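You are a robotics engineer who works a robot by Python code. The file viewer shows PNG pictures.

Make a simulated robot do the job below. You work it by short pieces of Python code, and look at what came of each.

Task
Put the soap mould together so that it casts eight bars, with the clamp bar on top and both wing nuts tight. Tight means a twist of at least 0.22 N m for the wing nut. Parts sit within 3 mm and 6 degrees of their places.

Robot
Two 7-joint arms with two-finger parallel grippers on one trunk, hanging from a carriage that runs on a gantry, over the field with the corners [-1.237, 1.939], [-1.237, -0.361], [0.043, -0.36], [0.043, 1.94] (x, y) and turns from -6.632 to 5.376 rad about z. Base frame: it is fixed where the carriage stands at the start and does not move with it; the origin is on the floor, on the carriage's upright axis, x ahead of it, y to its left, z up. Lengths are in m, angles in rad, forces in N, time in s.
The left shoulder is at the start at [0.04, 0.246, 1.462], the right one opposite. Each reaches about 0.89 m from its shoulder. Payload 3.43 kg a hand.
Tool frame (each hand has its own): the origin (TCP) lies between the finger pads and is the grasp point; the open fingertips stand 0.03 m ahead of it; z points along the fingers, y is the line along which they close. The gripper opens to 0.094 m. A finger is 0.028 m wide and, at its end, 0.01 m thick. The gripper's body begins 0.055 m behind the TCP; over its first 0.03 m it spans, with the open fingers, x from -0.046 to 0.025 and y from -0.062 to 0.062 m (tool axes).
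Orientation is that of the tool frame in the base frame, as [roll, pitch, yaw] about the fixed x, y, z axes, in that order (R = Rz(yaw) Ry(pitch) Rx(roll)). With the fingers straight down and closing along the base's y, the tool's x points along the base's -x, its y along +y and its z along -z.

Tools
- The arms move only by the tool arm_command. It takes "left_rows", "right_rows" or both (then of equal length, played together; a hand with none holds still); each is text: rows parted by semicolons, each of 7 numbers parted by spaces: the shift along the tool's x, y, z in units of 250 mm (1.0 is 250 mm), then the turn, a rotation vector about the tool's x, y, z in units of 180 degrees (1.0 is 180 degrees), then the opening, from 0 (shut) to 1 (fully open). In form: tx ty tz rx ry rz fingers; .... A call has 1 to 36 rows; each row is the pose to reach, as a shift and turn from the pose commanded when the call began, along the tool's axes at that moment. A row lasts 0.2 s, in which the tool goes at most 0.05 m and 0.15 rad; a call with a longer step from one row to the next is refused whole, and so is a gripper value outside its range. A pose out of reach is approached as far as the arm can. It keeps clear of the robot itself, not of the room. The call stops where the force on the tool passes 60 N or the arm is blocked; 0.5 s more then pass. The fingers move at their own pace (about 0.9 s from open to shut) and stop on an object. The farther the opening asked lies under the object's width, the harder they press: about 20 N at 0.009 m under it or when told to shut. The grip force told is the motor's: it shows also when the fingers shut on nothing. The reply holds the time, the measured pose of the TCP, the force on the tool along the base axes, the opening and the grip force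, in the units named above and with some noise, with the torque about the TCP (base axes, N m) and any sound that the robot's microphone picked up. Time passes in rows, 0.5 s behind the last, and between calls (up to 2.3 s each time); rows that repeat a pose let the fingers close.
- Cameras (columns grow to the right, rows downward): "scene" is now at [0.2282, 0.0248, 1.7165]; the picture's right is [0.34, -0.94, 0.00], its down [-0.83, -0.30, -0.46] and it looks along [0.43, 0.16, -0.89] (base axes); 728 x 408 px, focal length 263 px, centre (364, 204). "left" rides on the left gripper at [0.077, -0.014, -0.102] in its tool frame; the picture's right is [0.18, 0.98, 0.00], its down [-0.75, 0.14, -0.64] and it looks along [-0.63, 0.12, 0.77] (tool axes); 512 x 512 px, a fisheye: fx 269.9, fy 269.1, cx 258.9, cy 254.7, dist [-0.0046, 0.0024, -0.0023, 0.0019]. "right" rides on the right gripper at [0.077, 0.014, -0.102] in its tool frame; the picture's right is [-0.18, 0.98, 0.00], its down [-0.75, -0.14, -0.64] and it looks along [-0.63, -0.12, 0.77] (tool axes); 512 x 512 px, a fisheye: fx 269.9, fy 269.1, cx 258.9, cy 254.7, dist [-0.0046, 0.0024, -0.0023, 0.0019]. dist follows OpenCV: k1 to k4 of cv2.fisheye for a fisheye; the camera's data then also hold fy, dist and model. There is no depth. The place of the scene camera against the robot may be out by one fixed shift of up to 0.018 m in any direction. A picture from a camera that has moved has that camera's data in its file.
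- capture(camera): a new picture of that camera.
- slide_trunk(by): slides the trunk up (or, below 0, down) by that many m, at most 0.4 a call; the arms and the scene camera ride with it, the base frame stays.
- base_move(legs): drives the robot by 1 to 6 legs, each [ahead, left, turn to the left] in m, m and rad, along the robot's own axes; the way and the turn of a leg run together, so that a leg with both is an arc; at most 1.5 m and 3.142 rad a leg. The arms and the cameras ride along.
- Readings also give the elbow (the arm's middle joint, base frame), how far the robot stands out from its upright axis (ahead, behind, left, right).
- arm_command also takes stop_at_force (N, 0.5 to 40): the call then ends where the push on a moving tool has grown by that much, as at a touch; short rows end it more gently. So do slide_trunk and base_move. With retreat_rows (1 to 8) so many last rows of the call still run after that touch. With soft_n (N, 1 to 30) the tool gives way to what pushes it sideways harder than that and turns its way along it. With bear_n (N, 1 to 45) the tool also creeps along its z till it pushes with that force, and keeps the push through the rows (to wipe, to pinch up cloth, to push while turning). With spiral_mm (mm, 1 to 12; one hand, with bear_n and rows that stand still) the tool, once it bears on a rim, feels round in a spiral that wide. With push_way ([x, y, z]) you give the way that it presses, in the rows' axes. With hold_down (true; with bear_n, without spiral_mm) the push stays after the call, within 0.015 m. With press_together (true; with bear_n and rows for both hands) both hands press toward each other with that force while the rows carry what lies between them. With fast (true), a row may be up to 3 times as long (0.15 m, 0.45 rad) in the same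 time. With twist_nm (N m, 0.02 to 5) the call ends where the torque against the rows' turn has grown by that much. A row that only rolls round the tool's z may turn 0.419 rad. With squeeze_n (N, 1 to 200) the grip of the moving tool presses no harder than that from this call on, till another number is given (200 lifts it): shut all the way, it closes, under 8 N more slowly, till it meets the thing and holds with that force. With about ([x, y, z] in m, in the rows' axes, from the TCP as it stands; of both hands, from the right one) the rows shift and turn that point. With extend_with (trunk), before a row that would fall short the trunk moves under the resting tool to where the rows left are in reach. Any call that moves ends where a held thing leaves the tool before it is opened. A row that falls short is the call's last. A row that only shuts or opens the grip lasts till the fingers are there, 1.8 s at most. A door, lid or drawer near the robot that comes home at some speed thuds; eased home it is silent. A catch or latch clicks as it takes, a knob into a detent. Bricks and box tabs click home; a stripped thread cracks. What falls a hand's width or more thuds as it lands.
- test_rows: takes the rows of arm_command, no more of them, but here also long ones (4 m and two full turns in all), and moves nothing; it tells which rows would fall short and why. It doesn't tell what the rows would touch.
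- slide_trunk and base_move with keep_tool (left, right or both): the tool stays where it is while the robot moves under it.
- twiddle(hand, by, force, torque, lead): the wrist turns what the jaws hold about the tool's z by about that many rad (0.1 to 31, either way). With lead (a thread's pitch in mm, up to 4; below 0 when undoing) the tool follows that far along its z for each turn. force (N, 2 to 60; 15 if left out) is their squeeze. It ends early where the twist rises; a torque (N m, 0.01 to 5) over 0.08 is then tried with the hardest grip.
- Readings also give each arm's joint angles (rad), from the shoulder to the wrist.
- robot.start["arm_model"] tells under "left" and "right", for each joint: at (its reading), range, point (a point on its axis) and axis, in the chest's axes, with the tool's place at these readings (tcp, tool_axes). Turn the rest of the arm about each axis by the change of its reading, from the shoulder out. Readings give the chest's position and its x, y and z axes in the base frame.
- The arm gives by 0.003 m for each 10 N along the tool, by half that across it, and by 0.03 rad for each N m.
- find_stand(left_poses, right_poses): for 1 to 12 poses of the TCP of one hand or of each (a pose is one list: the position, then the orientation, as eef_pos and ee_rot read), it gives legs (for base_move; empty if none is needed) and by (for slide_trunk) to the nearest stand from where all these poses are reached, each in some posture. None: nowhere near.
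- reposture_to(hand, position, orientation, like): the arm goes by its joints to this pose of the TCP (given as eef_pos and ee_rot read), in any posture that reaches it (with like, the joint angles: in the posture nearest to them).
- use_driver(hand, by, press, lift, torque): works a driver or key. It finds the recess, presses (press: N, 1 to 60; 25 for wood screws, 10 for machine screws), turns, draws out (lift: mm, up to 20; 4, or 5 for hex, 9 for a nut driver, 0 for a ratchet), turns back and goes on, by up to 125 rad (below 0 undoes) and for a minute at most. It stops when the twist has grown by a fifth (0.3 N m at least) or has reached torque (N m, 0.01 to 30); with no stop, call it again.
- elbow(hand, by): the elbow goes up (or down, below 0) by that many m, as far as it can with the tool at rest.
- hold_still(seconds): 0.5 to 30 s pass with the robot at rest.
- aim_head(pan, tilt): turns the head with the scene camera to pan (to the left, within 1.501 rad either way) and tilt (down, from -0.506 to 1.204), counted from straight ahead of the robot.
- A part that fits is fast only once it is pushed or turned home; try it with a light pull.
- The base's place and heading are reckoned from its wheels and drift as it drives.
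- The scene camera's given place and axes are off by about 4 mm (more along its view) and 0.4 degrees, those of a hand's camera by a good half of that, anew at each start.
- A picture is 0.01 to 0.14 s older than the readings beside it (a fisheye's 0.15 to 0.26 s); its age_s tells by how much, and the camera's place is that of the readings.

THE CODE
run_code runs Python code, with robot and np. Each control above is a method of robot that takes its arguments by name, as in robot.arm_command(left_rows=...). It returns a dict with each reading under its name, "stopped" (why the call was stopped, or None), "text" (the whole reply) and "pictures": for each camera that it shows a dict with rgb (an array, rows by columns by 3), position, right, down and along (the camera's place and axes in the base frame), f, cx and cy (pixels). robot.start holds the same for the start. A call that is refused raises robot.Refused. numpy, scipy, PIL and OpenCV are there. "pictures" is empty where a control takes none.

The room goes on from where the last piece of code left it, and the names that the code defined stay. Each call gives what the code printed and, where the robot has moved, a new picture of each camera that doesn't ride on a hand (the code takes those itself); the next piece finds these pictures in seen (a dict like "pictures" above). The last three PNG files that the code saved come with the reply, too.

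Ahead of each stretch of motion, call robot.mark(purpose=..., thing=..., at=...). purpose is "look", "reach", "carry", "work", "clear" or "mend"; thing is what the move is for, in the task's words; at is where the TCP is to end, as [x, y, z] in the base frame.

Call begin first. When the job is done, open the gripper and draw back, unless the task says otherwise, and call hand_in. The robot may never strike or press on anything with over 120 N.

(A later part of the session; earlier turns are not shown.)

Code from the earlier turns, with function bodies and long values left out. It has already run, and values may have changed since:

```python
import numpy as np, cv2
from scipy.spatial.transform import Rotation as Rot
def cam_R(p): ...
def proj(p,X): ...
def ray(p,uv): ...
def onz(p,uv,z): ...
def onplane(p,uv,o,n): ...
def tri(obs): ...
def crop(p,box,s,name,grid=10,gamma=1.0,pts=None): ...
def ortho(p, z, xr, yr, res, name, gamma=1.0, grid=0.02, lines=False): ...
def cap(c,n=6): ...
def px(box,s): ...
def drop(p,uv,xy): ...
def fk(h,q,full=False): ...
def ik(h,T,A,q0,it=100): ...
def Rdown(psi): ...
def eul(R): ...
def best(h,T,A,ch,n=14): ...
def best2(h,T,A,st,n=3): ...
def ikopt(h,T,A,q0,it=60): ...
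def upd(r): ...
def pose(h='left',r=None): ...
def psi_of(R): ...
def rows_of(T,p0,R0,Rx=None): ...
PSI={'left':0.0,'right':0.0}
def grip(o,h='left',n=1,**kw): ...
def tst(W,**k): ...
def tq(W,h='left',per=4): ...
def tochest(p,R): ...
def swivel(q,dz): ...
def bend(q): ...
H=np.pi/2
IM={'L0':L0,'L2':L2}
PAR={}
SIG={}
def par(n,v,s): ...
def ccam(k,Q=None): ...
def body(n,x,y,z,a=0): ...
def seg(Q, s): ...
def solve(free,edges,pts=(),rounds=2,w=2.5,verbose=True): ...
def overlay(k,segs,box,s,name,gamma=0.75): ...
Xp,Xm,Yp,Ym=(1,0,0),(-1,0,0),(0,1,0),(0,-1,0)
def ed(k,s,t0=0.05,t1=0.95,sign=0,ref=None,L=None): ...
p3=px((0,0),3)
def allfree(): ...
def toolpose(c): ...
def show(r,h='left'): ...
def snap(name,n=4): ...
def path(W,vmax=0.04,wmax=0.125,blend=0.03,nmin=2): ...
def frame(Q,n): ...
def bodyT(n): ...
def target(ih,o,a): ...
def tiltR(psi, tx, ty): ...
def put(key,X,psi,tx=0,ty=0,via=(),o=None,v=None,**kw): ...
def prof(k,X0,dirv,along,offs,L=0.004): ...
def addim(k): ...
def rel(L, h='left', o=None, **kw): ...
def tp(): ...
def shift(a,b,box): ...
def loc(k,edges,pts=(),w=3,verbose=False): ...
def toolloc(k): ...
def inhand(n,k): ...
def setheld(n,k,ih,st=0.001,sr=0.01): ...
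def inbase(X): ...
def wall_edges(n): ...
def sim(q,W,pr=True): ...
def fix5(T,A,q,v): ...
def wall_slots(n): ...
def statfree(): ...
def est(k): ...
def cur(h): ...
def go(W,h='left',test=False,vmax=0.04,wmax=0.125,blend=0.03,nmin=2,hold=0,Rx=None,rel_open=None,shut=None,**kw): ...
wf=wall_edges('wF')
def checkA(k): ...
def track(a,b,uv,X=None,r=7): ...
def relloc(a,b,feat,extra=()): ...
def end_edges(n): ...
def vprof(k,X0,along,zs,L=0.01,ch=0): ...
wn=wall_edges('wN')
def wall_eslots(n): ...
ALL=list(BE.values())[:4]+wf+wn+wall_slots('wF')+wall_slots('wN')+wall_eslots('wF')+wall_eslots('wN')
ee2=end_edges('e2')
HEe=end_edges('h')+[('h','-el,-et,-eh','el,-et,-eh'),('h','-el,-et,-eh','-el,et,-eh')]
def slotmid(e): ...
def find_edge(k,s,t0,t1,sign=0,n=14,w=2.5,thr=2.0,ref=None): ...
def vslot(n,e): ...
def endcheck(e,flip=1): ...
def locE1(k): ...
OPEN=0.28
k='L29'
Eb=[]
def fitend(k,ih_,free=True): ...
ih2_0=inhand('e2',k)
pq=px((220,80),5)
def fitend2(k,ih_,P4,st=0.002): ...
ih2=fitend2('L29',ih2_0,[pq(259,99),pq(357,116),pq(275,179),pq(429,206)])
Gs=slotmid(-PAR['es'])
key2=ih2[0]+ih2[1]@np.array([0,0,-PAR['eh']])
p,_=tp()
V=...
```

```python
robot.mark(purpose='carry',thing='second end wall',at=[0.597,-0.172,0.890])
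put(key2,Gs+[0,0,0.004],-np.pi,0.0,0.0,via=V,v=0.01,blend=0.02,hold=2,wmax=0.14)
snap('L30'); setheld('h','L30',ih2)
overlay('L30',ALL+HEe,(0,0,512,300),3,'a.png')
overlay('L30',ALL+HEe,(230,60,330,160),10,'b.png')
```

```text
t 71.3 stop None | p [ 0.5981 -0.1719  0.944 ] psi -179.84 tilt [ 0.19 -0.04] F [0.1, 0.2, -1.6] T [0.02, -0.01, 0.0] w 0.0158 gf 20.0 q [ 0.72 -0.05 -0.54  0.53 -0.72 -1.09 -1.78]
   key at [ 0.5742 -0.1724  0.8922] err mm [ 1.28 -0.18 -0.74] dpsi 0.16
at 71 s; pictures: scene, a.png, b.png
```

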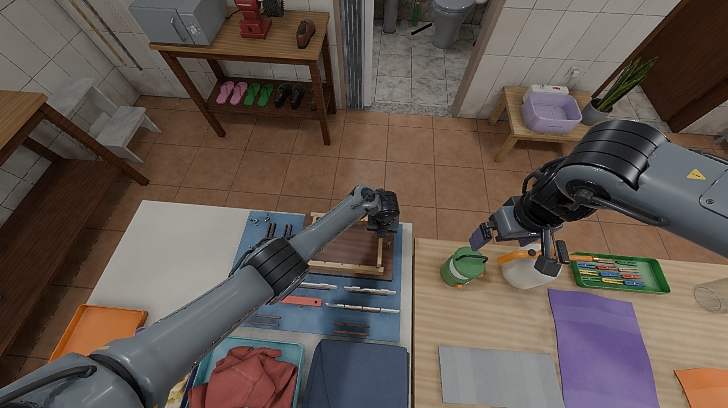

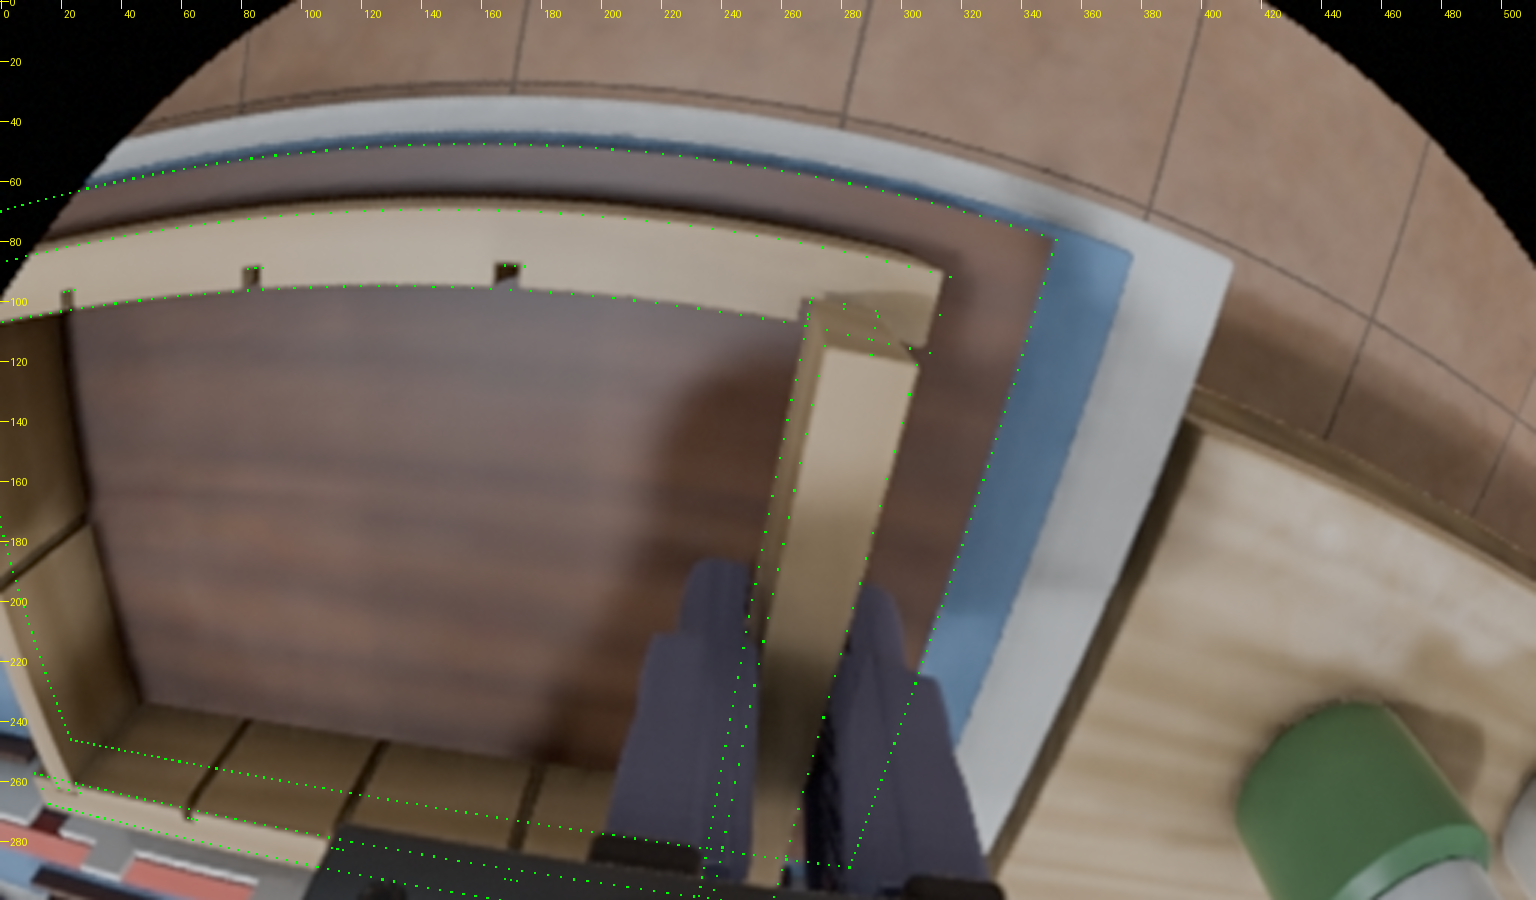

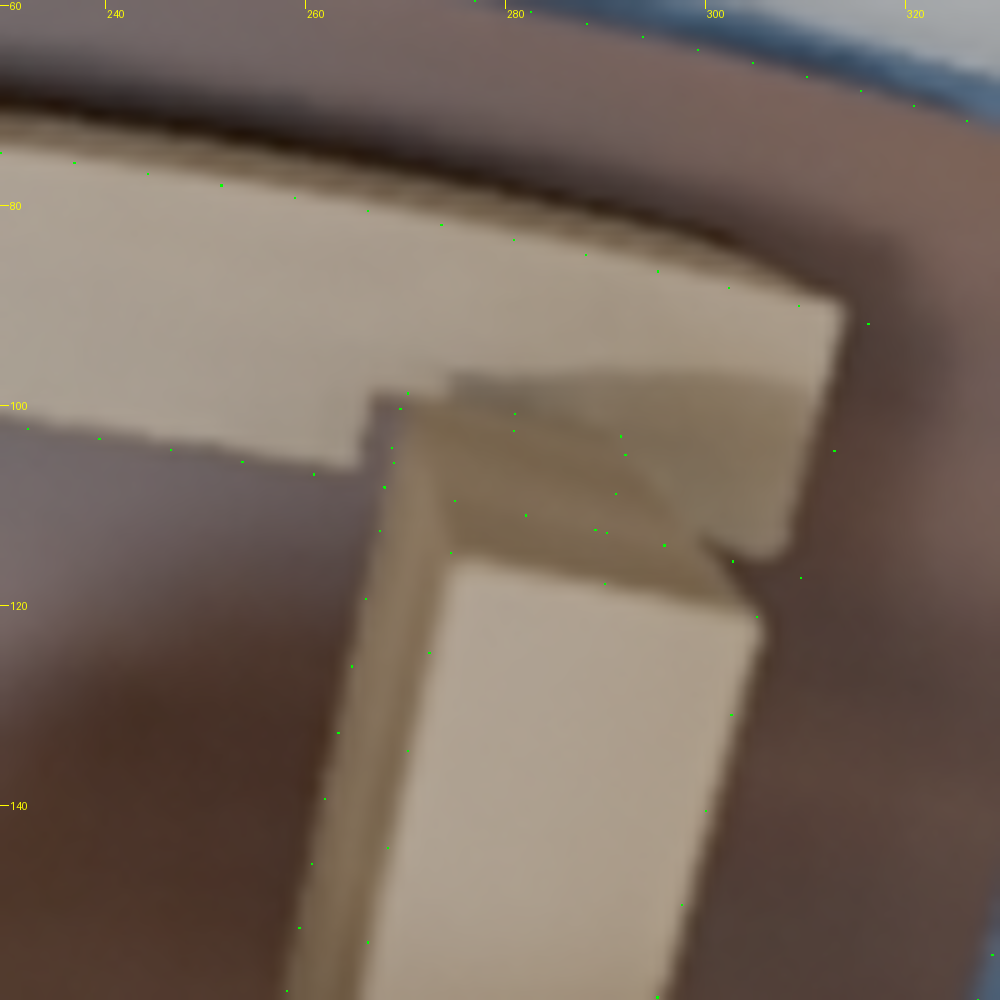

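```python
def imf(*ks): return [k+'_%s%d'%(a,i) for k in ks for a in 'tr' for i in range(3)]
for n in ('wF','wN'):
    PAR[n+'.z']=PAR['base.z']+0.050
    for a,s_ in (('x',0.0006),('y',0.0006),('a',0.003)): SIG[n+'.'+a]=(PAR[n+'.'+a],s_)
PAR['wF.x']=0.6629; SIG['wF.x']=(0.6629,0.0006); PAR['hh']=0.05
Ew=[];Pw=[]
def seeF(k,Eb,Pb,ref=None):
    ed(k,wf[0],.3,.88,-1,Xm,Eb); ed(k,wf[1],.35,.95,1,Xm,Eb); ed(k,wf[2],.2,.8,-1,Ym,Eb); ed(k,('wF','wt,es-ew','wt-ed,es-ew'),.25,.75,-1,Ym,Eb)
    ed(k,'right',.45,.97,0,None,Eb); ed(k,'far',.03,.6,0,None,Eb); ed(k,wn[0],.6,.88,1,Xm,Eb); ed(k,wn[1],.62,.95,-1,Xm,Eb)
    for e,t0_ in (('-sp',.55),('0',.35),('sp',.15)): ed(k,vslot('wN',e),t0_,.9,'r',None,Eb)
    for e,uv in (('wt-sd/2,sp',p3(508,274)),('wt-sd/2,0',p3(251,277))):
        Pb.append((k,'wF',e,uv if ref is None else track(ref,k,uv,frame(PAR,'wF')(*eval(e,{},PAR)))))
seeF('L30',Ew,Pw); Pw.append(('L30','wF','wt-ed,es-ew',(230+372/10-.5,60+393/10-.5)))
k='L27'; ed(k,wn[0],.5,.88,-1,Xp,Ew); ed(k,wn[1],.5,.97,1,Xp,Ew); ed(k,wn[2],.2,.8,-1,Yp,Ew); ed(k,'left',.03,.45,0,None,Ew); ed(k,'near',.55,.97,0,None,Ew)
Pw+=[(k,'wN','wt-sd/2,sp',p3(388,314)),(k,'wN','wt-sd/2,0',p3(73,333))]
ed(k,vslot('wF','sp'),.6,.9,'r',None,Ew)
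solve(imf('L27','L30')+[n+'.'+a for n in ('wF','wN') for a in 'xya'],Ew,Pw,rounds=3,w=4)
k='L30'; pb=px((230,60),10)
ih2b=fitend2(k,ih2,[pb(420,400),None,pb(453,559),pb(763,619)],st=0.0006)
endcheck(-PAR['es'],-1); print(np.degrees(Rot.from_matrix(bodyT('h')[1]).as_euler('xyz')),np.degrees(psi_of(toolloc(k)[1])))
overlay('L30',ALL+HEe,(230,60,330,160),10,'b.png')
```

```text
L30 ('wF', 'wt,-wl', 'wt,wl') 14 med 0.00 sd 0.15
L30 ('wF', '-wt,-wl', '-wt,wl') 14 med -0.20 sd 0.09
L30 ('wF', '-wt,wl', 'wt,wl') 14 med -0.20 sd 0.03
L30 ('wF', 'wt,es-ew', 'wt-ed,es-ew') 14 med 0.50 sd 0.05
L30 ('base', '-ax,-ay', 'ax,-ay') 14 med -0.21 sd 0.10
L30 ('base', 'ax,-ay', 'ax,ay') 14 med -0.06 sd 0.23
L30 ('wN', 'wt,-wl', 'wt,wl') 13 med 0.10 sd 0.09
L30 ('wN', '-wt,-wl', '-wt,wl') 14 med -0.25 sd 0.09
L30 ('wN', 'wt,-sp,0', 'wt,-sp,-hh') 14 med 0.10 sd 0.09
L30 ('wN', 'wt,0,0', 'wt,0,-hh') 14 med 0.10 sd 0.15
L30 ('wN', 'wt,sp,0', 'wt,sp,-hh') 14 med -0.10 sd 0.11
L27 ('wN', 'wt,-wl', 'wt,wl') 12 med -0.09 sd 0.27
L27 ('wN', '-wt,-wl', '-wt,wl') 13 med -0.07 sd 0.42
L27 ('wN', '-wt,wl', 'wt,wl') 14 med 0.05 sd 0.07
L27 ('base', '-ax,ay', 'ax,ay') 14 med 0.04 sd 0.16
L27 ('base', '-ax,-ay', '-ax,ay') 14 med 0.01 sd 0.33
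L27 ('wF', 'wt,sp,0', 'wt,sp,-hh') 14 med 0.00 sd 0.08
('L30', 'wF', 'wt-sd/2,sp') [-0.51  0.4 ]
('L30', 'wF', 'wt-sd/2,0') [-0.35  0.24]
('L30', 'wF', 'wt-ed,es-ew') [0.36 0.12]
('L27', 'wN', 'wt-sd/2,sp') [-0.03  0.36]
('L27', 'wN', 'wt-sd/2,0') [0.06 0.29]
wF.x 662.77±0.17; wF.y -49.25±0.17; wF.a 3142.51±1.47; wN.x 482.69±0.16; wN.y -49.60±0.15; wN.a 3.16±1.51
L30 ('h', '-el,et', 'el,et') 14 med -0.05 sd 0.17
L30 ('h', '-el,et', 'el,et') 8 med 0.01 sd 0.28
('L30', 'h', '-el,-et,-eh') [-0.44 -0.2 ]
('L30', 'h', '-el,-et,0') [ 0.31 -0.22]
('L30', 'h', '-el,et,0') [-0.18  0.29]
h.x 573.56±0.13; h.y -173.21±0.14; h.z 941.62±0.53; h.rx 6.48±3.09; h.ry 5.71±3.03; h.a -3136.54±1.53
[-0.0244  0.0005  0.0018] [-179.6952   -0.1283  179.895 ]
near end - slot bottom [ 1.1  -2.05  2.49]  far end - slot bottom [ 0.63 -1.5   3.47]
[   0.3712    0.3274 -179.7104] -179.81553345043335
at 71 s; pictures: b.png
```

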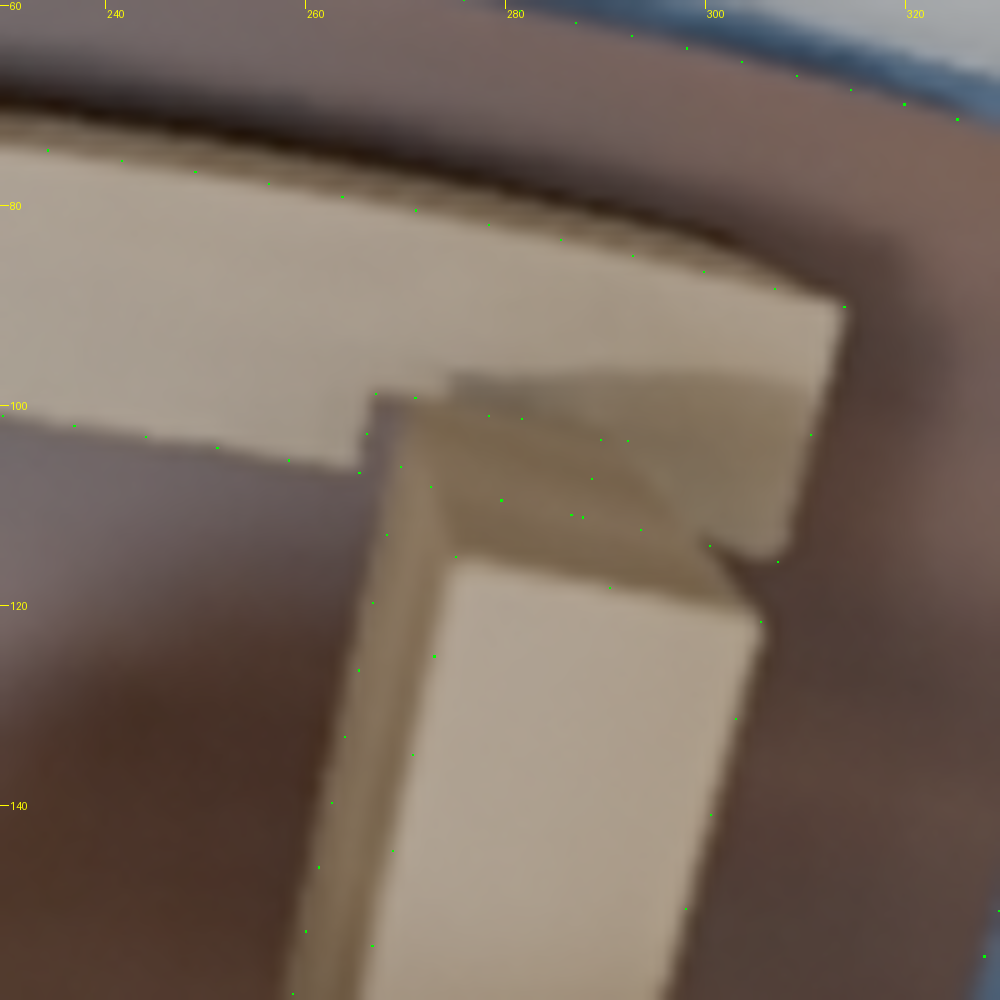

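```python
ih2=ih2b
c_=(-0.55,1.7,-0.6,-0.16); rel([tuple(0.7*np.array(c_)),c_,c_,c_])
def locF(k,ref='L30'):
    Eb=[];Pb=[]; seeF(k,Eb,Pb,ref); Eb=[e for e in Eb if 'es-ew' not in e[1][1]]; loc(k,Eb,Pb,w=3.5)
    print('moved',(toolloc(k)[0]-toolloc(ref)[0])*1e3,np.degrees(Rot.from_matrix(toolloc(k)[1]@toolloc(ref)[1].T).as_rotvec()))
    setheld('h',k,ih2); endcheck(-PAR['es'],-1)
snap('L31'); locF('L31')
overlay('L31',ALL+HEe,(230,60,330,160),10,'b.png')
```

```text
t 72.1 stop None | p [ 0.5964 -0.169   0.9441] psi -179.77 tilt [0.15 0.01] F [0.2, 0.6, -1.6] T [-0.01, 0.0, 0.01] w 0.0158 gf 19.7 q [ 0.72 -0.04 -0.54  0.54 -0.73 -1.09 -1.77]

moved [-1.43    3.3223 -1.1057] [0.036  0.0155 0.0414]
near end - slot bottom [-0.34  1.23  1.41]  far end - slot bottom [-0.81  1.9   2.35]
at 72 s; pictures: scene, b.png
```

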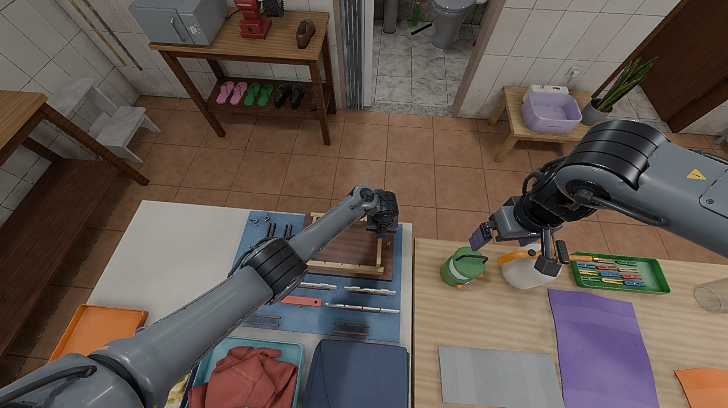

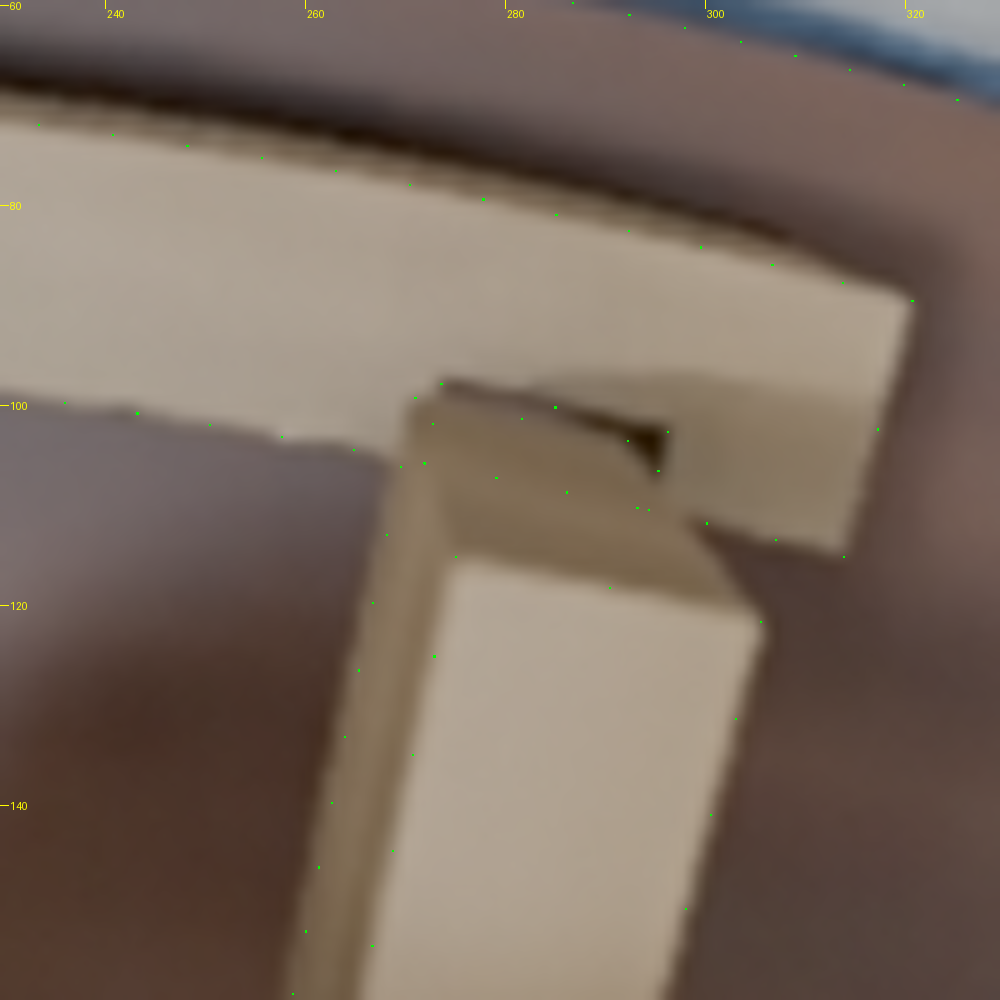

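```python
c_=(0.25,-0.9,0,-0.2); rel([c_,c_,c_,c_])
snap('L32'); locF('L32')
overlay('L32',ALL+HEe,(230,60,330,160),8,'b.png')
```

```text
t 73.0 stop None | p [ 0.5975 -0.1702  0.943 ] psi 179.68 tilt [ 0.19 -0.  ] F [0.0, 0.2, -1.1] T [0.0, -0.04, -0.04] w 0.0158 gf 20.0 q [ 0.72 -0.04 -0.55  0.54 -0.73 -1.08 -1.78]

moved [-1.1839  2.1415 -1.2105] [ 0.0024  0.0482 -0.4679]
near end - slot bottom [-0.13  1.    1.37]  far end - slot bottom [-0.6   0.13  2.21]
at 73 s; pictures: scene, b.png
```

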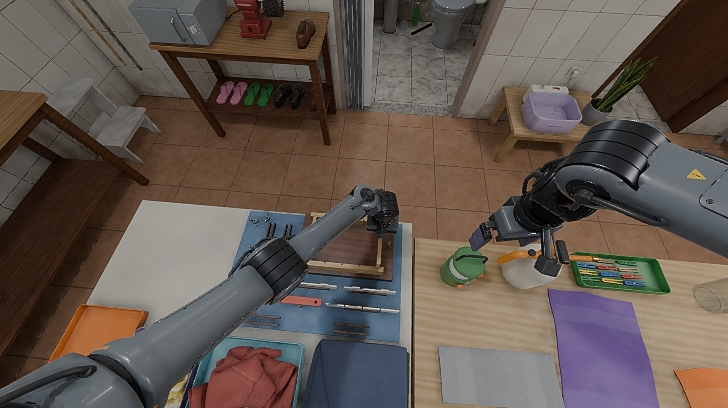

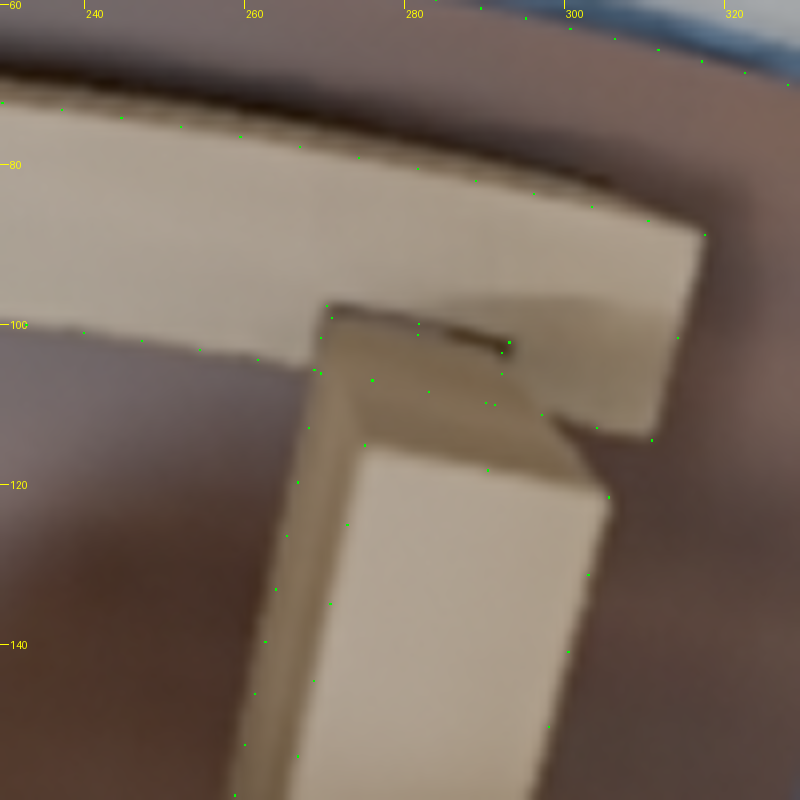

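```python
zs_=[0.3,1.0,1.8,2.8,4,5.5,8,12,17,22,27,32,37,42,46,49,51,52.5,54,55.5]
rel([(0.25,-0.5,-z,0.18) for z in zs_],stop_at_force=5)
```

```text
t 76.6 stop None | p [ 0.5964 -0.1707  0.897 ] psi 179.68 tilt [ 0.2  -0.05] F [0.4, 0.1, 0.6] T [0.05, -0.02, -0.03] w 0.0158 gf 20.0 q [ 0.76 -0.22 -0.22  0.18  0.   -0.97 -2.58]
    ['left hand out of reach, approached as far as the arm can: row 16 (row 16: the arm is stretched; short by 0.004 m and 0.0 rad)']
at 77 s; pictures: scene
```

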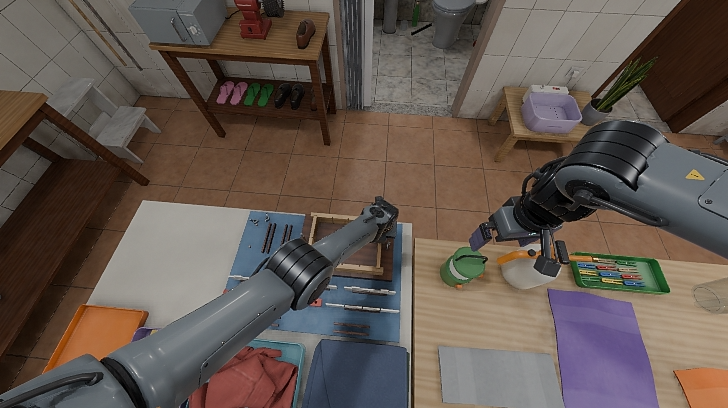

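```python
r=upd(robot.slide_trunk(by=-0.012,stop_at_force=5)); show(r); print(r['chest position'])
snap('L33')
overlay('L33',ALL,(0,0,512,300),3,'a.png')
```

```text
t 78.0 stop the force on the tool changed by as much as was asked; the commanded pose is now the measured one | p [ 0.5967 -0.171   0.8885] psi 179.73 tilt [ 0.12 -0.14] F [-0.6, -1.1, 0.3] T [-0.07, 0.0, -0.02] w 0.0158 gf 20.5 q [ 0.76 -0.22 -0.22  0.19  0.   -0.97 -2.58]
    ['stopped: the force on the tool changed by as much as was asked; the commanded pose is now the measured one']
[0.038, -0.1087, 1.5242]
at 78 s; pictures: scene, a.png
```

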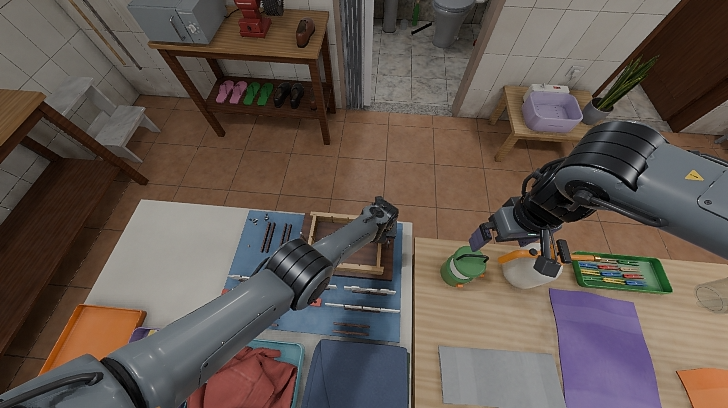

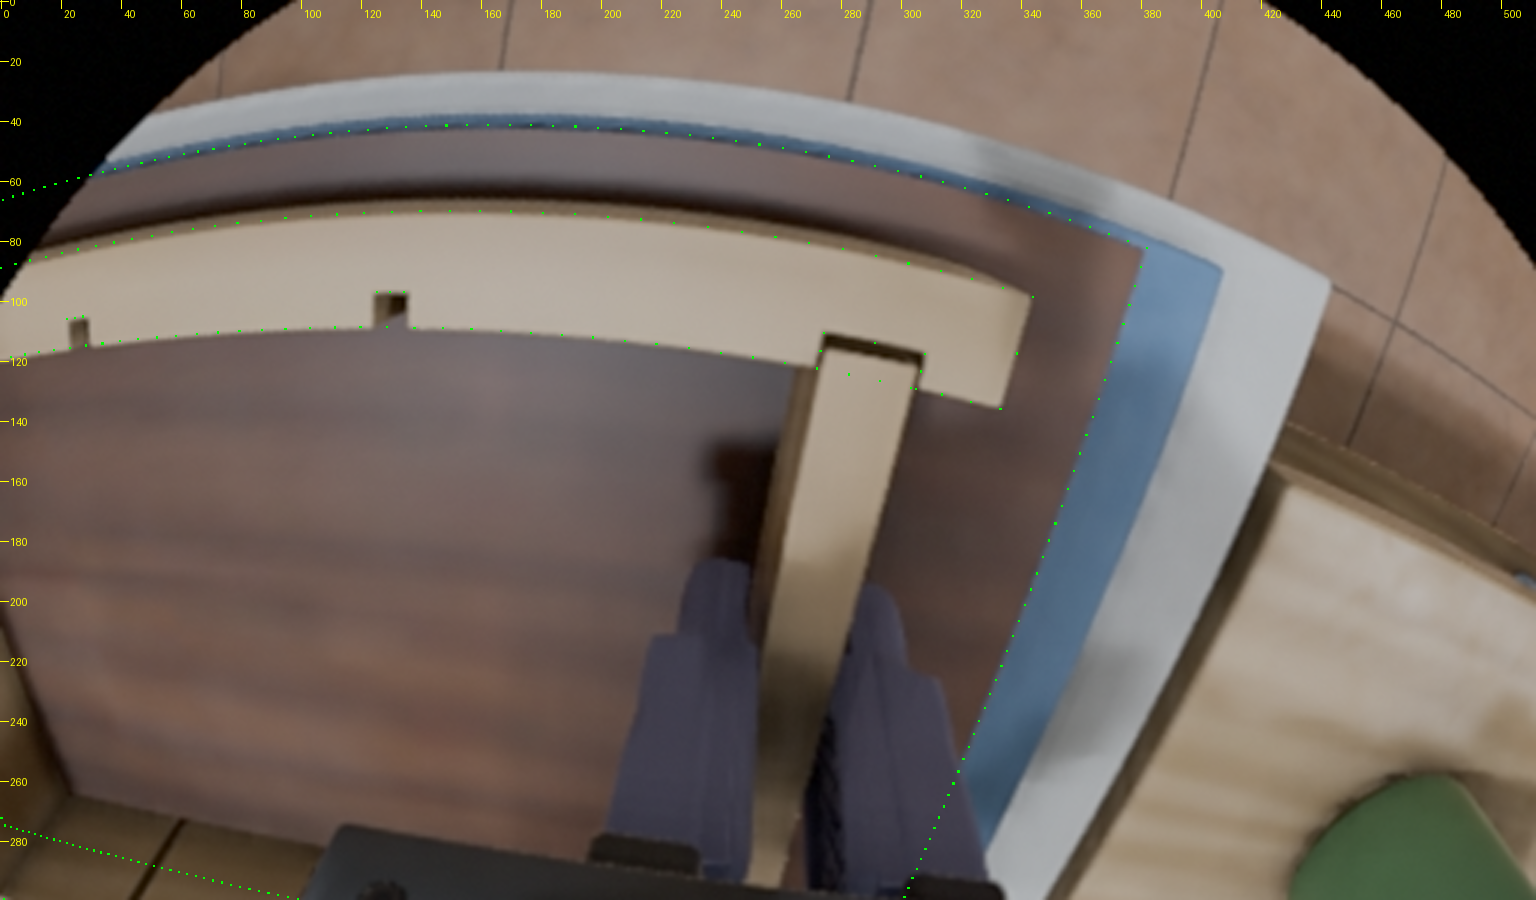

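```python
p,_=tp(); PSI['left']=-np.pi
W1=[(p[0],p[1],0.94,-np.pi-0.004,OPEN),(0.585,-0.165,0.972,-np.pi+0.1,OPEN),(0.515,-0.14,0.975,-2.4,OPEN)]
W2=[(0.38,-0.103,0.95,-H-0.08,0.24),(0.36,-0.098,0.91,-H,0.24,0.025)]
go(W1+W2+[(0.36,-0.098,0.86,-H,0.24),(0.36,-0.098,0.95,-H,0.24),(0.573,-0.02,0.98,-H,0.24),(0.573,-0.02,0.88,-H,0.24)],rel_open=OPEN,test=True)
robot.mark(purpose='clear',thing='second end wall',at=[0.515,-0.14,0.975])
go(W1,rel_open=OPEN,hold=1); snap('L34')
robot.mark(purpose='reach',thing='long divider',at=[0.36,-0.098,0.86])
go(W2,hold=1); snap('L35')
body('eL',0.5730,0.0724,PAR['base.z']+0.05,0); body('eR',0.5718,-0.1717,PAR['base.z']+0.05,np.pi)
body('dL',0.360,-0.128,0.8586); par('dt',0.0017,0.0007); par('dl',0.120,0.003); par('dh',0.05,0.002); par('nw',0.002,0.001)
def div_edges(n,L='dl'): return [(n,'dt,-%s'%L,'dt,%s'%L),(n,'-dt,-%s'%L,'-dt,%s'%L),(n,'-dt,%s'%L,'dt,%s'%L),(n,'-dt,-%s'%L,'dt,-%s'%L)]
def notch(n): return [(n,'-nw,-et+nd','nw,-et+nd'),(n,'-nw,-et','-nw,-et+nd'),(n,'nw,-et','nw,-et+nd')]
ALL2=ALL+end_edges('eL')[:2]+end_edges('eR')[:2]+notch('eL')+notch('eR')
overlay('L34',ALL2+div_edges('dL'),(0,0,512,300),3,'a.png')
overlay('L35',ALL2+div_edges('dL'),(0,0,512,300),3,'b.png')
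```

```text
29 rows: every row is in reach
t 81.0 stop None | p [ 0.5147 -0.1402  0.9762] psi -137.50 tilt [-0.03  0.21] F [-0.1, 0.0, 1.0] T [0.0, -0.01, 0.01] w 0.0265 gf 0.0 q [ 0.19 -0.07 -0.38  1.36  0.19 -1.57 -1.95]
t 83.3 stop None | p [ 0.3599 -0.0988  0.909 ] psi -90.26 tilt [-0.27 -0.2 ] F [-0.4, 0.5, -0.4] T [0.0, 0.0, -0.01] w 0.0227 gf 0.1 q [-0.2  -0.02 -0.52  1.59  0.63 -1.39 -1.43]
at 83 s; pictures: scene, a.png, b.png
```

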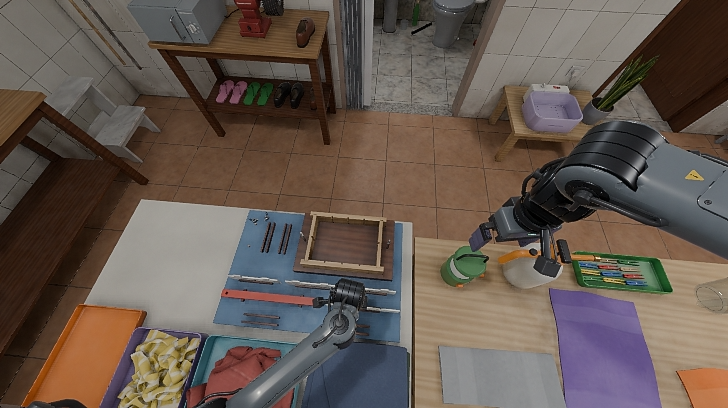

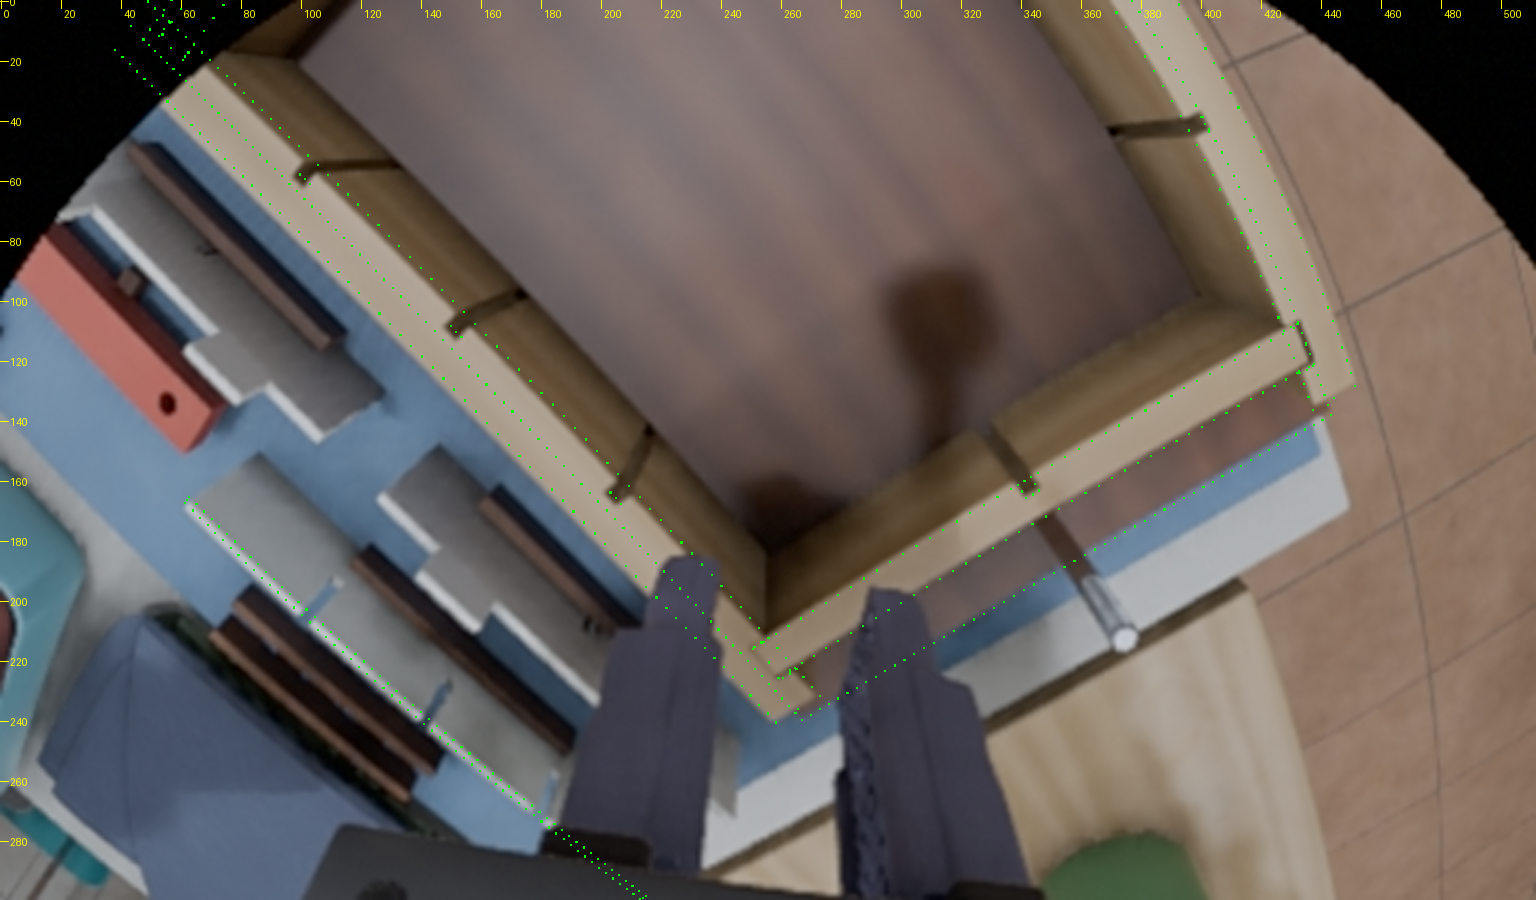

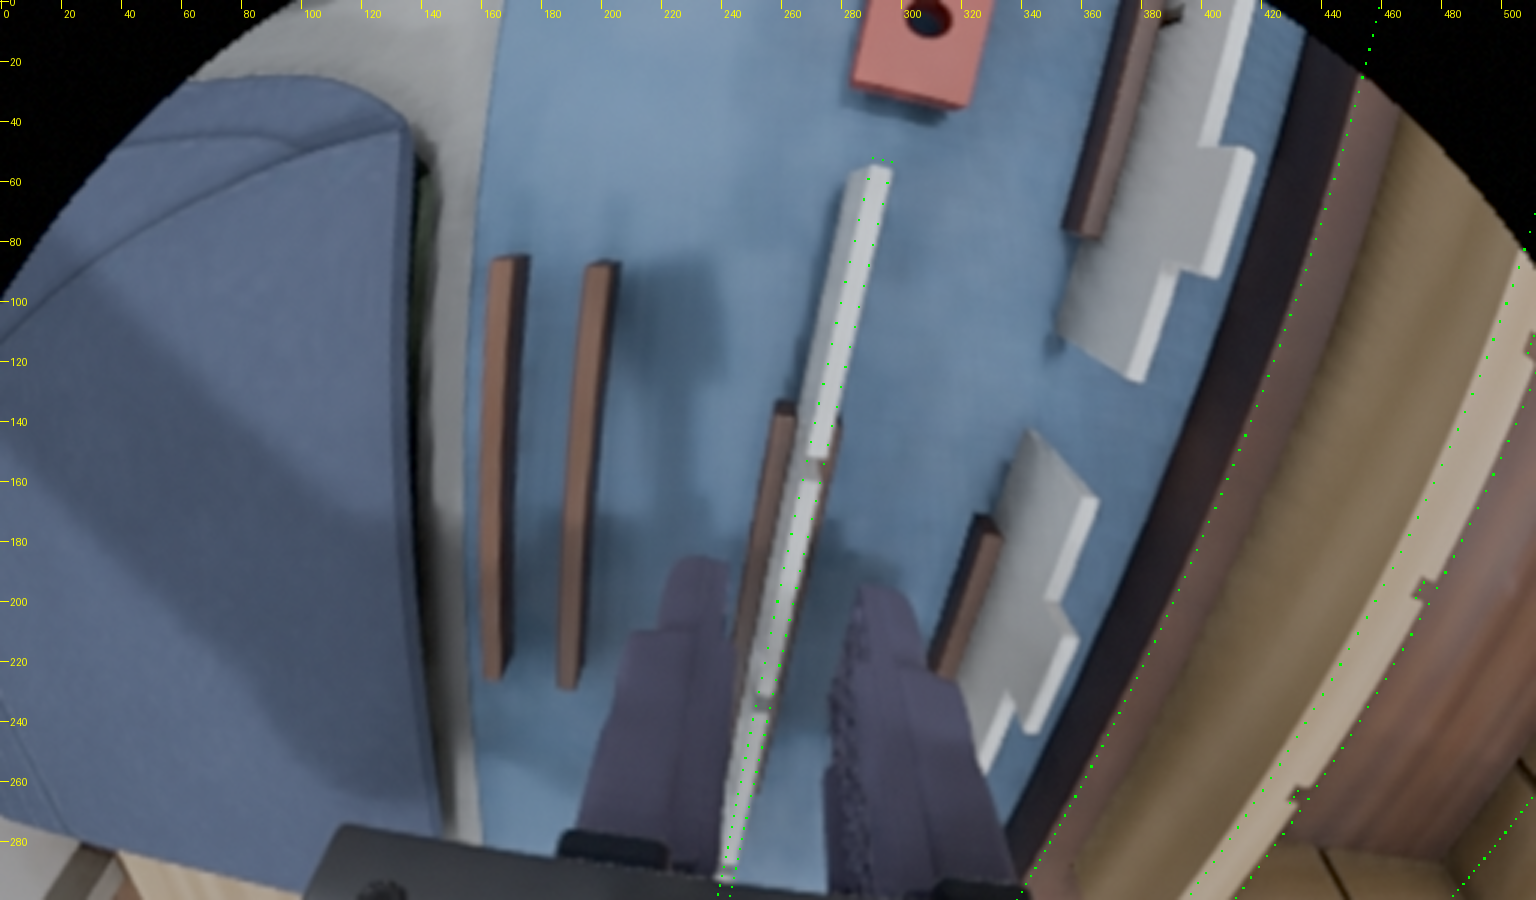

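```python
Ew=[];Pw=[]; er=end_edges('eR'); el_=end_edges('eL'); dl=div_edges('dL')
k='L34'
ed(k,wn[0],.25,.85,-1,Xp,Ew); ed(k,wn[1],.25,.85,1,Xp,Ew); ed(k,wf[0],.6,.88,1,Xp,Ew); ed(k,wf[1],.62,.97,-1,Xp,Ew); ed(k,wf[2],.2,.8,-1,Ym,Ew)
ed(k,er[0],.08,.65,1,Yp,Ew); ed(k,er[1],.08,.65,-1,Yp,Ew); ed(k,'right',.52,.9,0,None,Ew)
for e in ('-sp','0','sp'): ed(k,vslot('wN',e),.2,.8,'r',None,Ew)
ed(k,vslot('wF','sp'),.2,.8,'r',None,Ew); ed(k,('eR','0,-et,0','0,-et,-hh'),.2,.8,'r',None,Ew)
Pw+=[(k,'base','0,-sy,sh',p3(1125,639)),(k,'eR','0,-et+nd',p3(1032,492)),(k,'wN','wt-sd,0',p3(452,333)),(k,'wN','wt-sd,-sp',p3(614,498)),(k,'wN','wt-sd,sp',p3(298,181)),(k,'wF','wt-sd,sp',p3(1207,124))]
ed(k,dl[1],.3,.97,1,Xp,Ew); ed(k,dl[0],.78,.97,-1,Xp,Ew); Pw+=[(k,'dL','0,dl',p3(188,506))]
k='L35'
ed(k,'near',.35,.72,1,Xp,Ew); ed(k,wn[1],.2,.62,1,Xp,Ew); ed(k,wn[0],.2,.55,-1,Xp,Ew)
ed(k,dl[0],.28,.97,-1,Xp,Ew); ed(k,dl[1],.28,.97,1,Xp,Ew); ed(k,dl[2],.3,.7,-1,Yp,Ew)
Pw+=[(k,'dL','0,sp',p3(814,469)),(k,'dL','0,0',p3(762,704)),(k,'dL','0,-sp',p3(726,870)),(k,'wN','wt-sd,-sp',p3(1296,793)),(k,'wN','wt-sd,0',p3(1417,587))]
for n in ('wF','wN'):
    for a,s_ in (('x',0.0004),('y',0.0004),('a',0.002)): SIG[n+'.'+a]=(PAR[n+'.'+a],s_)
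solve(imf('L34','L35')+[n+'.'+a for n in ('wF','wN','eR','dL') for a in 'xya']+['dL.z','dt','dl'],Ew,Pw,rounds=3,w=3)
overlay('L35',ALL2+dl,(220,30,330,300),4,'b.png')
overlay('L34',ALL2,(300,130,380,190),14,'a.png')
```

```text
L34 ('wN', 'wt,-wl', 'wt,wl') 12 med 0.30 sd 0.19
L34 ('wN', '-wt,-wl', '-wt,wl') 14 med 0.30 sd 0.16
L34 ('wF', 'wt,-wl', 'wt,wl') 13 med -0.00 sd 0.00
L34 ('wF', '-wt,-wl', '-wt,wl') 14 med -0.00 sd 0.06
L34 ('wF', '-wt,wl', 'wt,wl') 14 med 0.10 sd 0.05
L34 ('eR', '-el,et', 'el,et') 14 med -0.00 sd 0.07
L34 ('eR', '-el,-et', 'el,-et') 14 med -0.05 sd 0.09
L34 ('base', '-ax,-ay', 'ax,-ay') 14 med 0.30 sd 0.12
L34 ('wN', 'wt,-sp,0', 'wt,-sp,-hh') 14 med -0.00 sd 0.16
L34 ('wN', 'wt,0,0', 'wt,0,-hh') 14 med 0.35 sd 0.29
L34 ('wN', 'wt,sp,0', 'wt,sp,-hh') 14 med -0.10 sd 0.12
L34 ('wF', 'wt,sp,0', 'wt,sp,-hh') 14 med -0.30 sd 0.14
L34 ('eR', '0,-et,0', '0,-et,-hh') 14 med -0.04 sd 0.19
L34 ('dL', '-dt,-dl', '-dt,dl') 14 med 0.10 sd 0.29
L34 ('dL', 'dt,-dl', 'dt,dl') 14 med 0.01 sd 0.07
L35 ('base', '-ax,-ay', '-ax,ay') 14 med 0.20 sd 0.05
L35 ('wN', '-wt,-wl', '-wt,wl') 14 med 0.39 sd 0.18
L35 ('wN', 'wt,-wl', 'wt,wl') 13 med -0.01 sd 0.13
L35 ('dL', 'dt,-dl', 'dt,dl') 14 med -0.04 sd 0.19
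L35 ('dL', '-dt,-dl', '-dt,dl') 12 med -0.11 sd 0.26
L35 ('dL', '-dt,dl', 'dt,dl') 14 med -0.00 sd 0.05
('L34', 'base', '0,-sy,sh') [-0.46 -0.18]
('L34', 'eR', '0,-et+nd') [ 0.02 -0.41]
('L34', 'wN', 'wt-sd,0') [-0.56  0.08]
('L34', 'wN', 'wt-sd,-sp') [-0.74  0.36]
('L34', 'wN', 'wt-sd,sp') [-0.1   0.22]
('L34', 'wF', 'wt-sd,sp') [-0.68 -1.32]
('L34', 'dL', '0,dl') [-0.27 -0.27]
('L35', 'dL', '0,sp') [-0.06 -0.19]
('L35', 'dL', '0,0') [0.14 0.16]
('L35', 'dL', '0,-sp') [0.43 0.24]
('L35', 'wN', 'wt-sd,-sp') [-1.32 -0.21]
('L35', 'wN', 'wt-sd,0') [-0.1 -0.7]
wF.x 663.31±0.25; wF.y -49.45±0.20; wF.a 3143.39±1.73; wN.x 482.51±0.17; wN.y -49.60±0.23; wN.a 5.08±1.42; eR.x 572.32±0.23; eR.y -171.26±0.21; eR.a 3140.28±3.57; dL.x 360.40±0.27; dL.y -130.40±0.45; dL.a -3.63±1.80; dL.z 858.87±0.37; dt 2.02±0.08; dl 120.47±0.40
at 83 s; pictures: b.png, a.png
```

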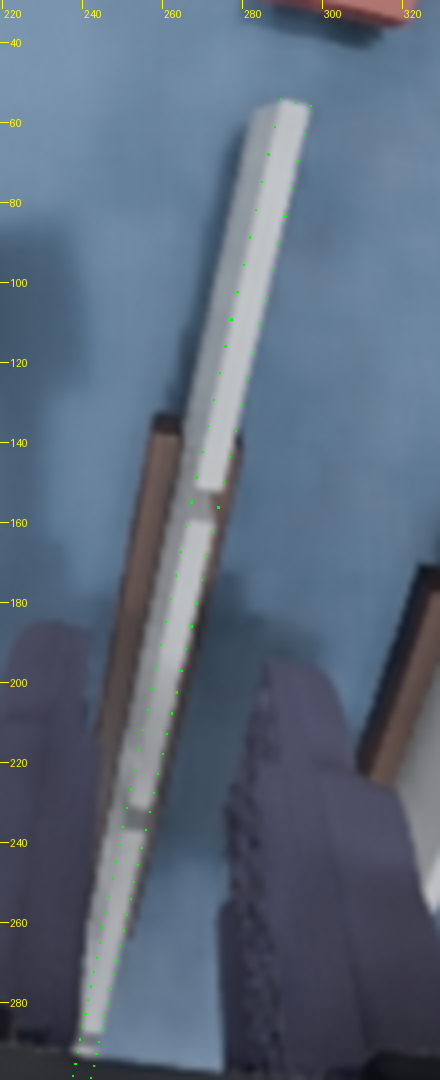

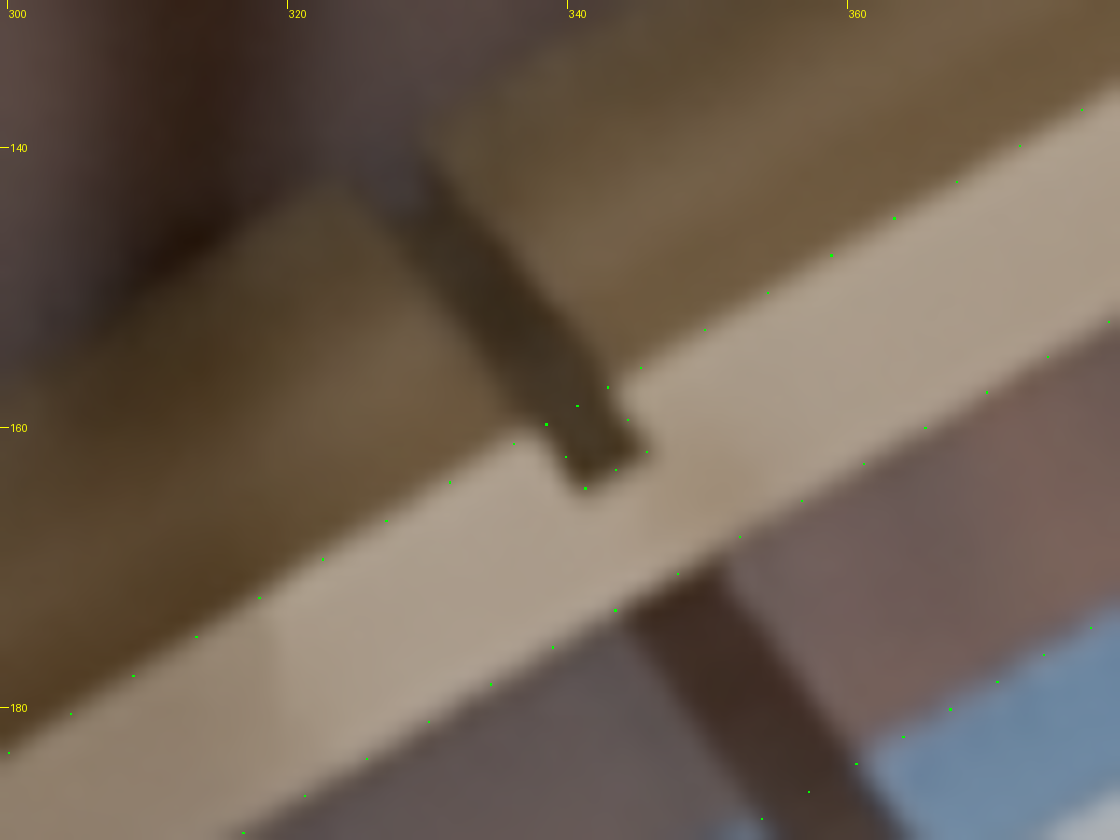

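```python
PAR['nw']=0.0025; PAR['nd']=0.005; PAR['dt']=0.002
est('L35'); a_=-H+PAR['dL.a']
robot.mark(purpose='reach',thing='long divider',at=[0.3605,-0.1004,0.860])
go([(0.3605,-0.1004,0.88,a_,0.22),(0.3605,-0.1004,0.860,a_,0.2,0.015)],vmax=0.03,shut=0)
snap('L36')
HD=div_edges('h')+[('h','-dt,-dl,-dh','-dt,dl,-dh'),('h','-dt,dl,0','-dt,dl,-dh')]
overlay('L36',ALL2+dl,(0,0,512,300),3,'a.png')
crop(IM['L36'],(230,30,340,300),4,'b.png',gamma=0.8)
```

```text
t 85.0 stop None | p [ 0.3605 -0.0999  0.8595] psi -90.20 tilt [-0.01  0.18] F [-0.9, -0.3, -0.1] T [-0.04, 0.01, 0.01] w 0.0077 gf 19.5 q [-0.19 -0.1  -0.42  1.4   0.52 -1.23 -1.41]
at 85 s; pictures: scene, a.png, b.png
```

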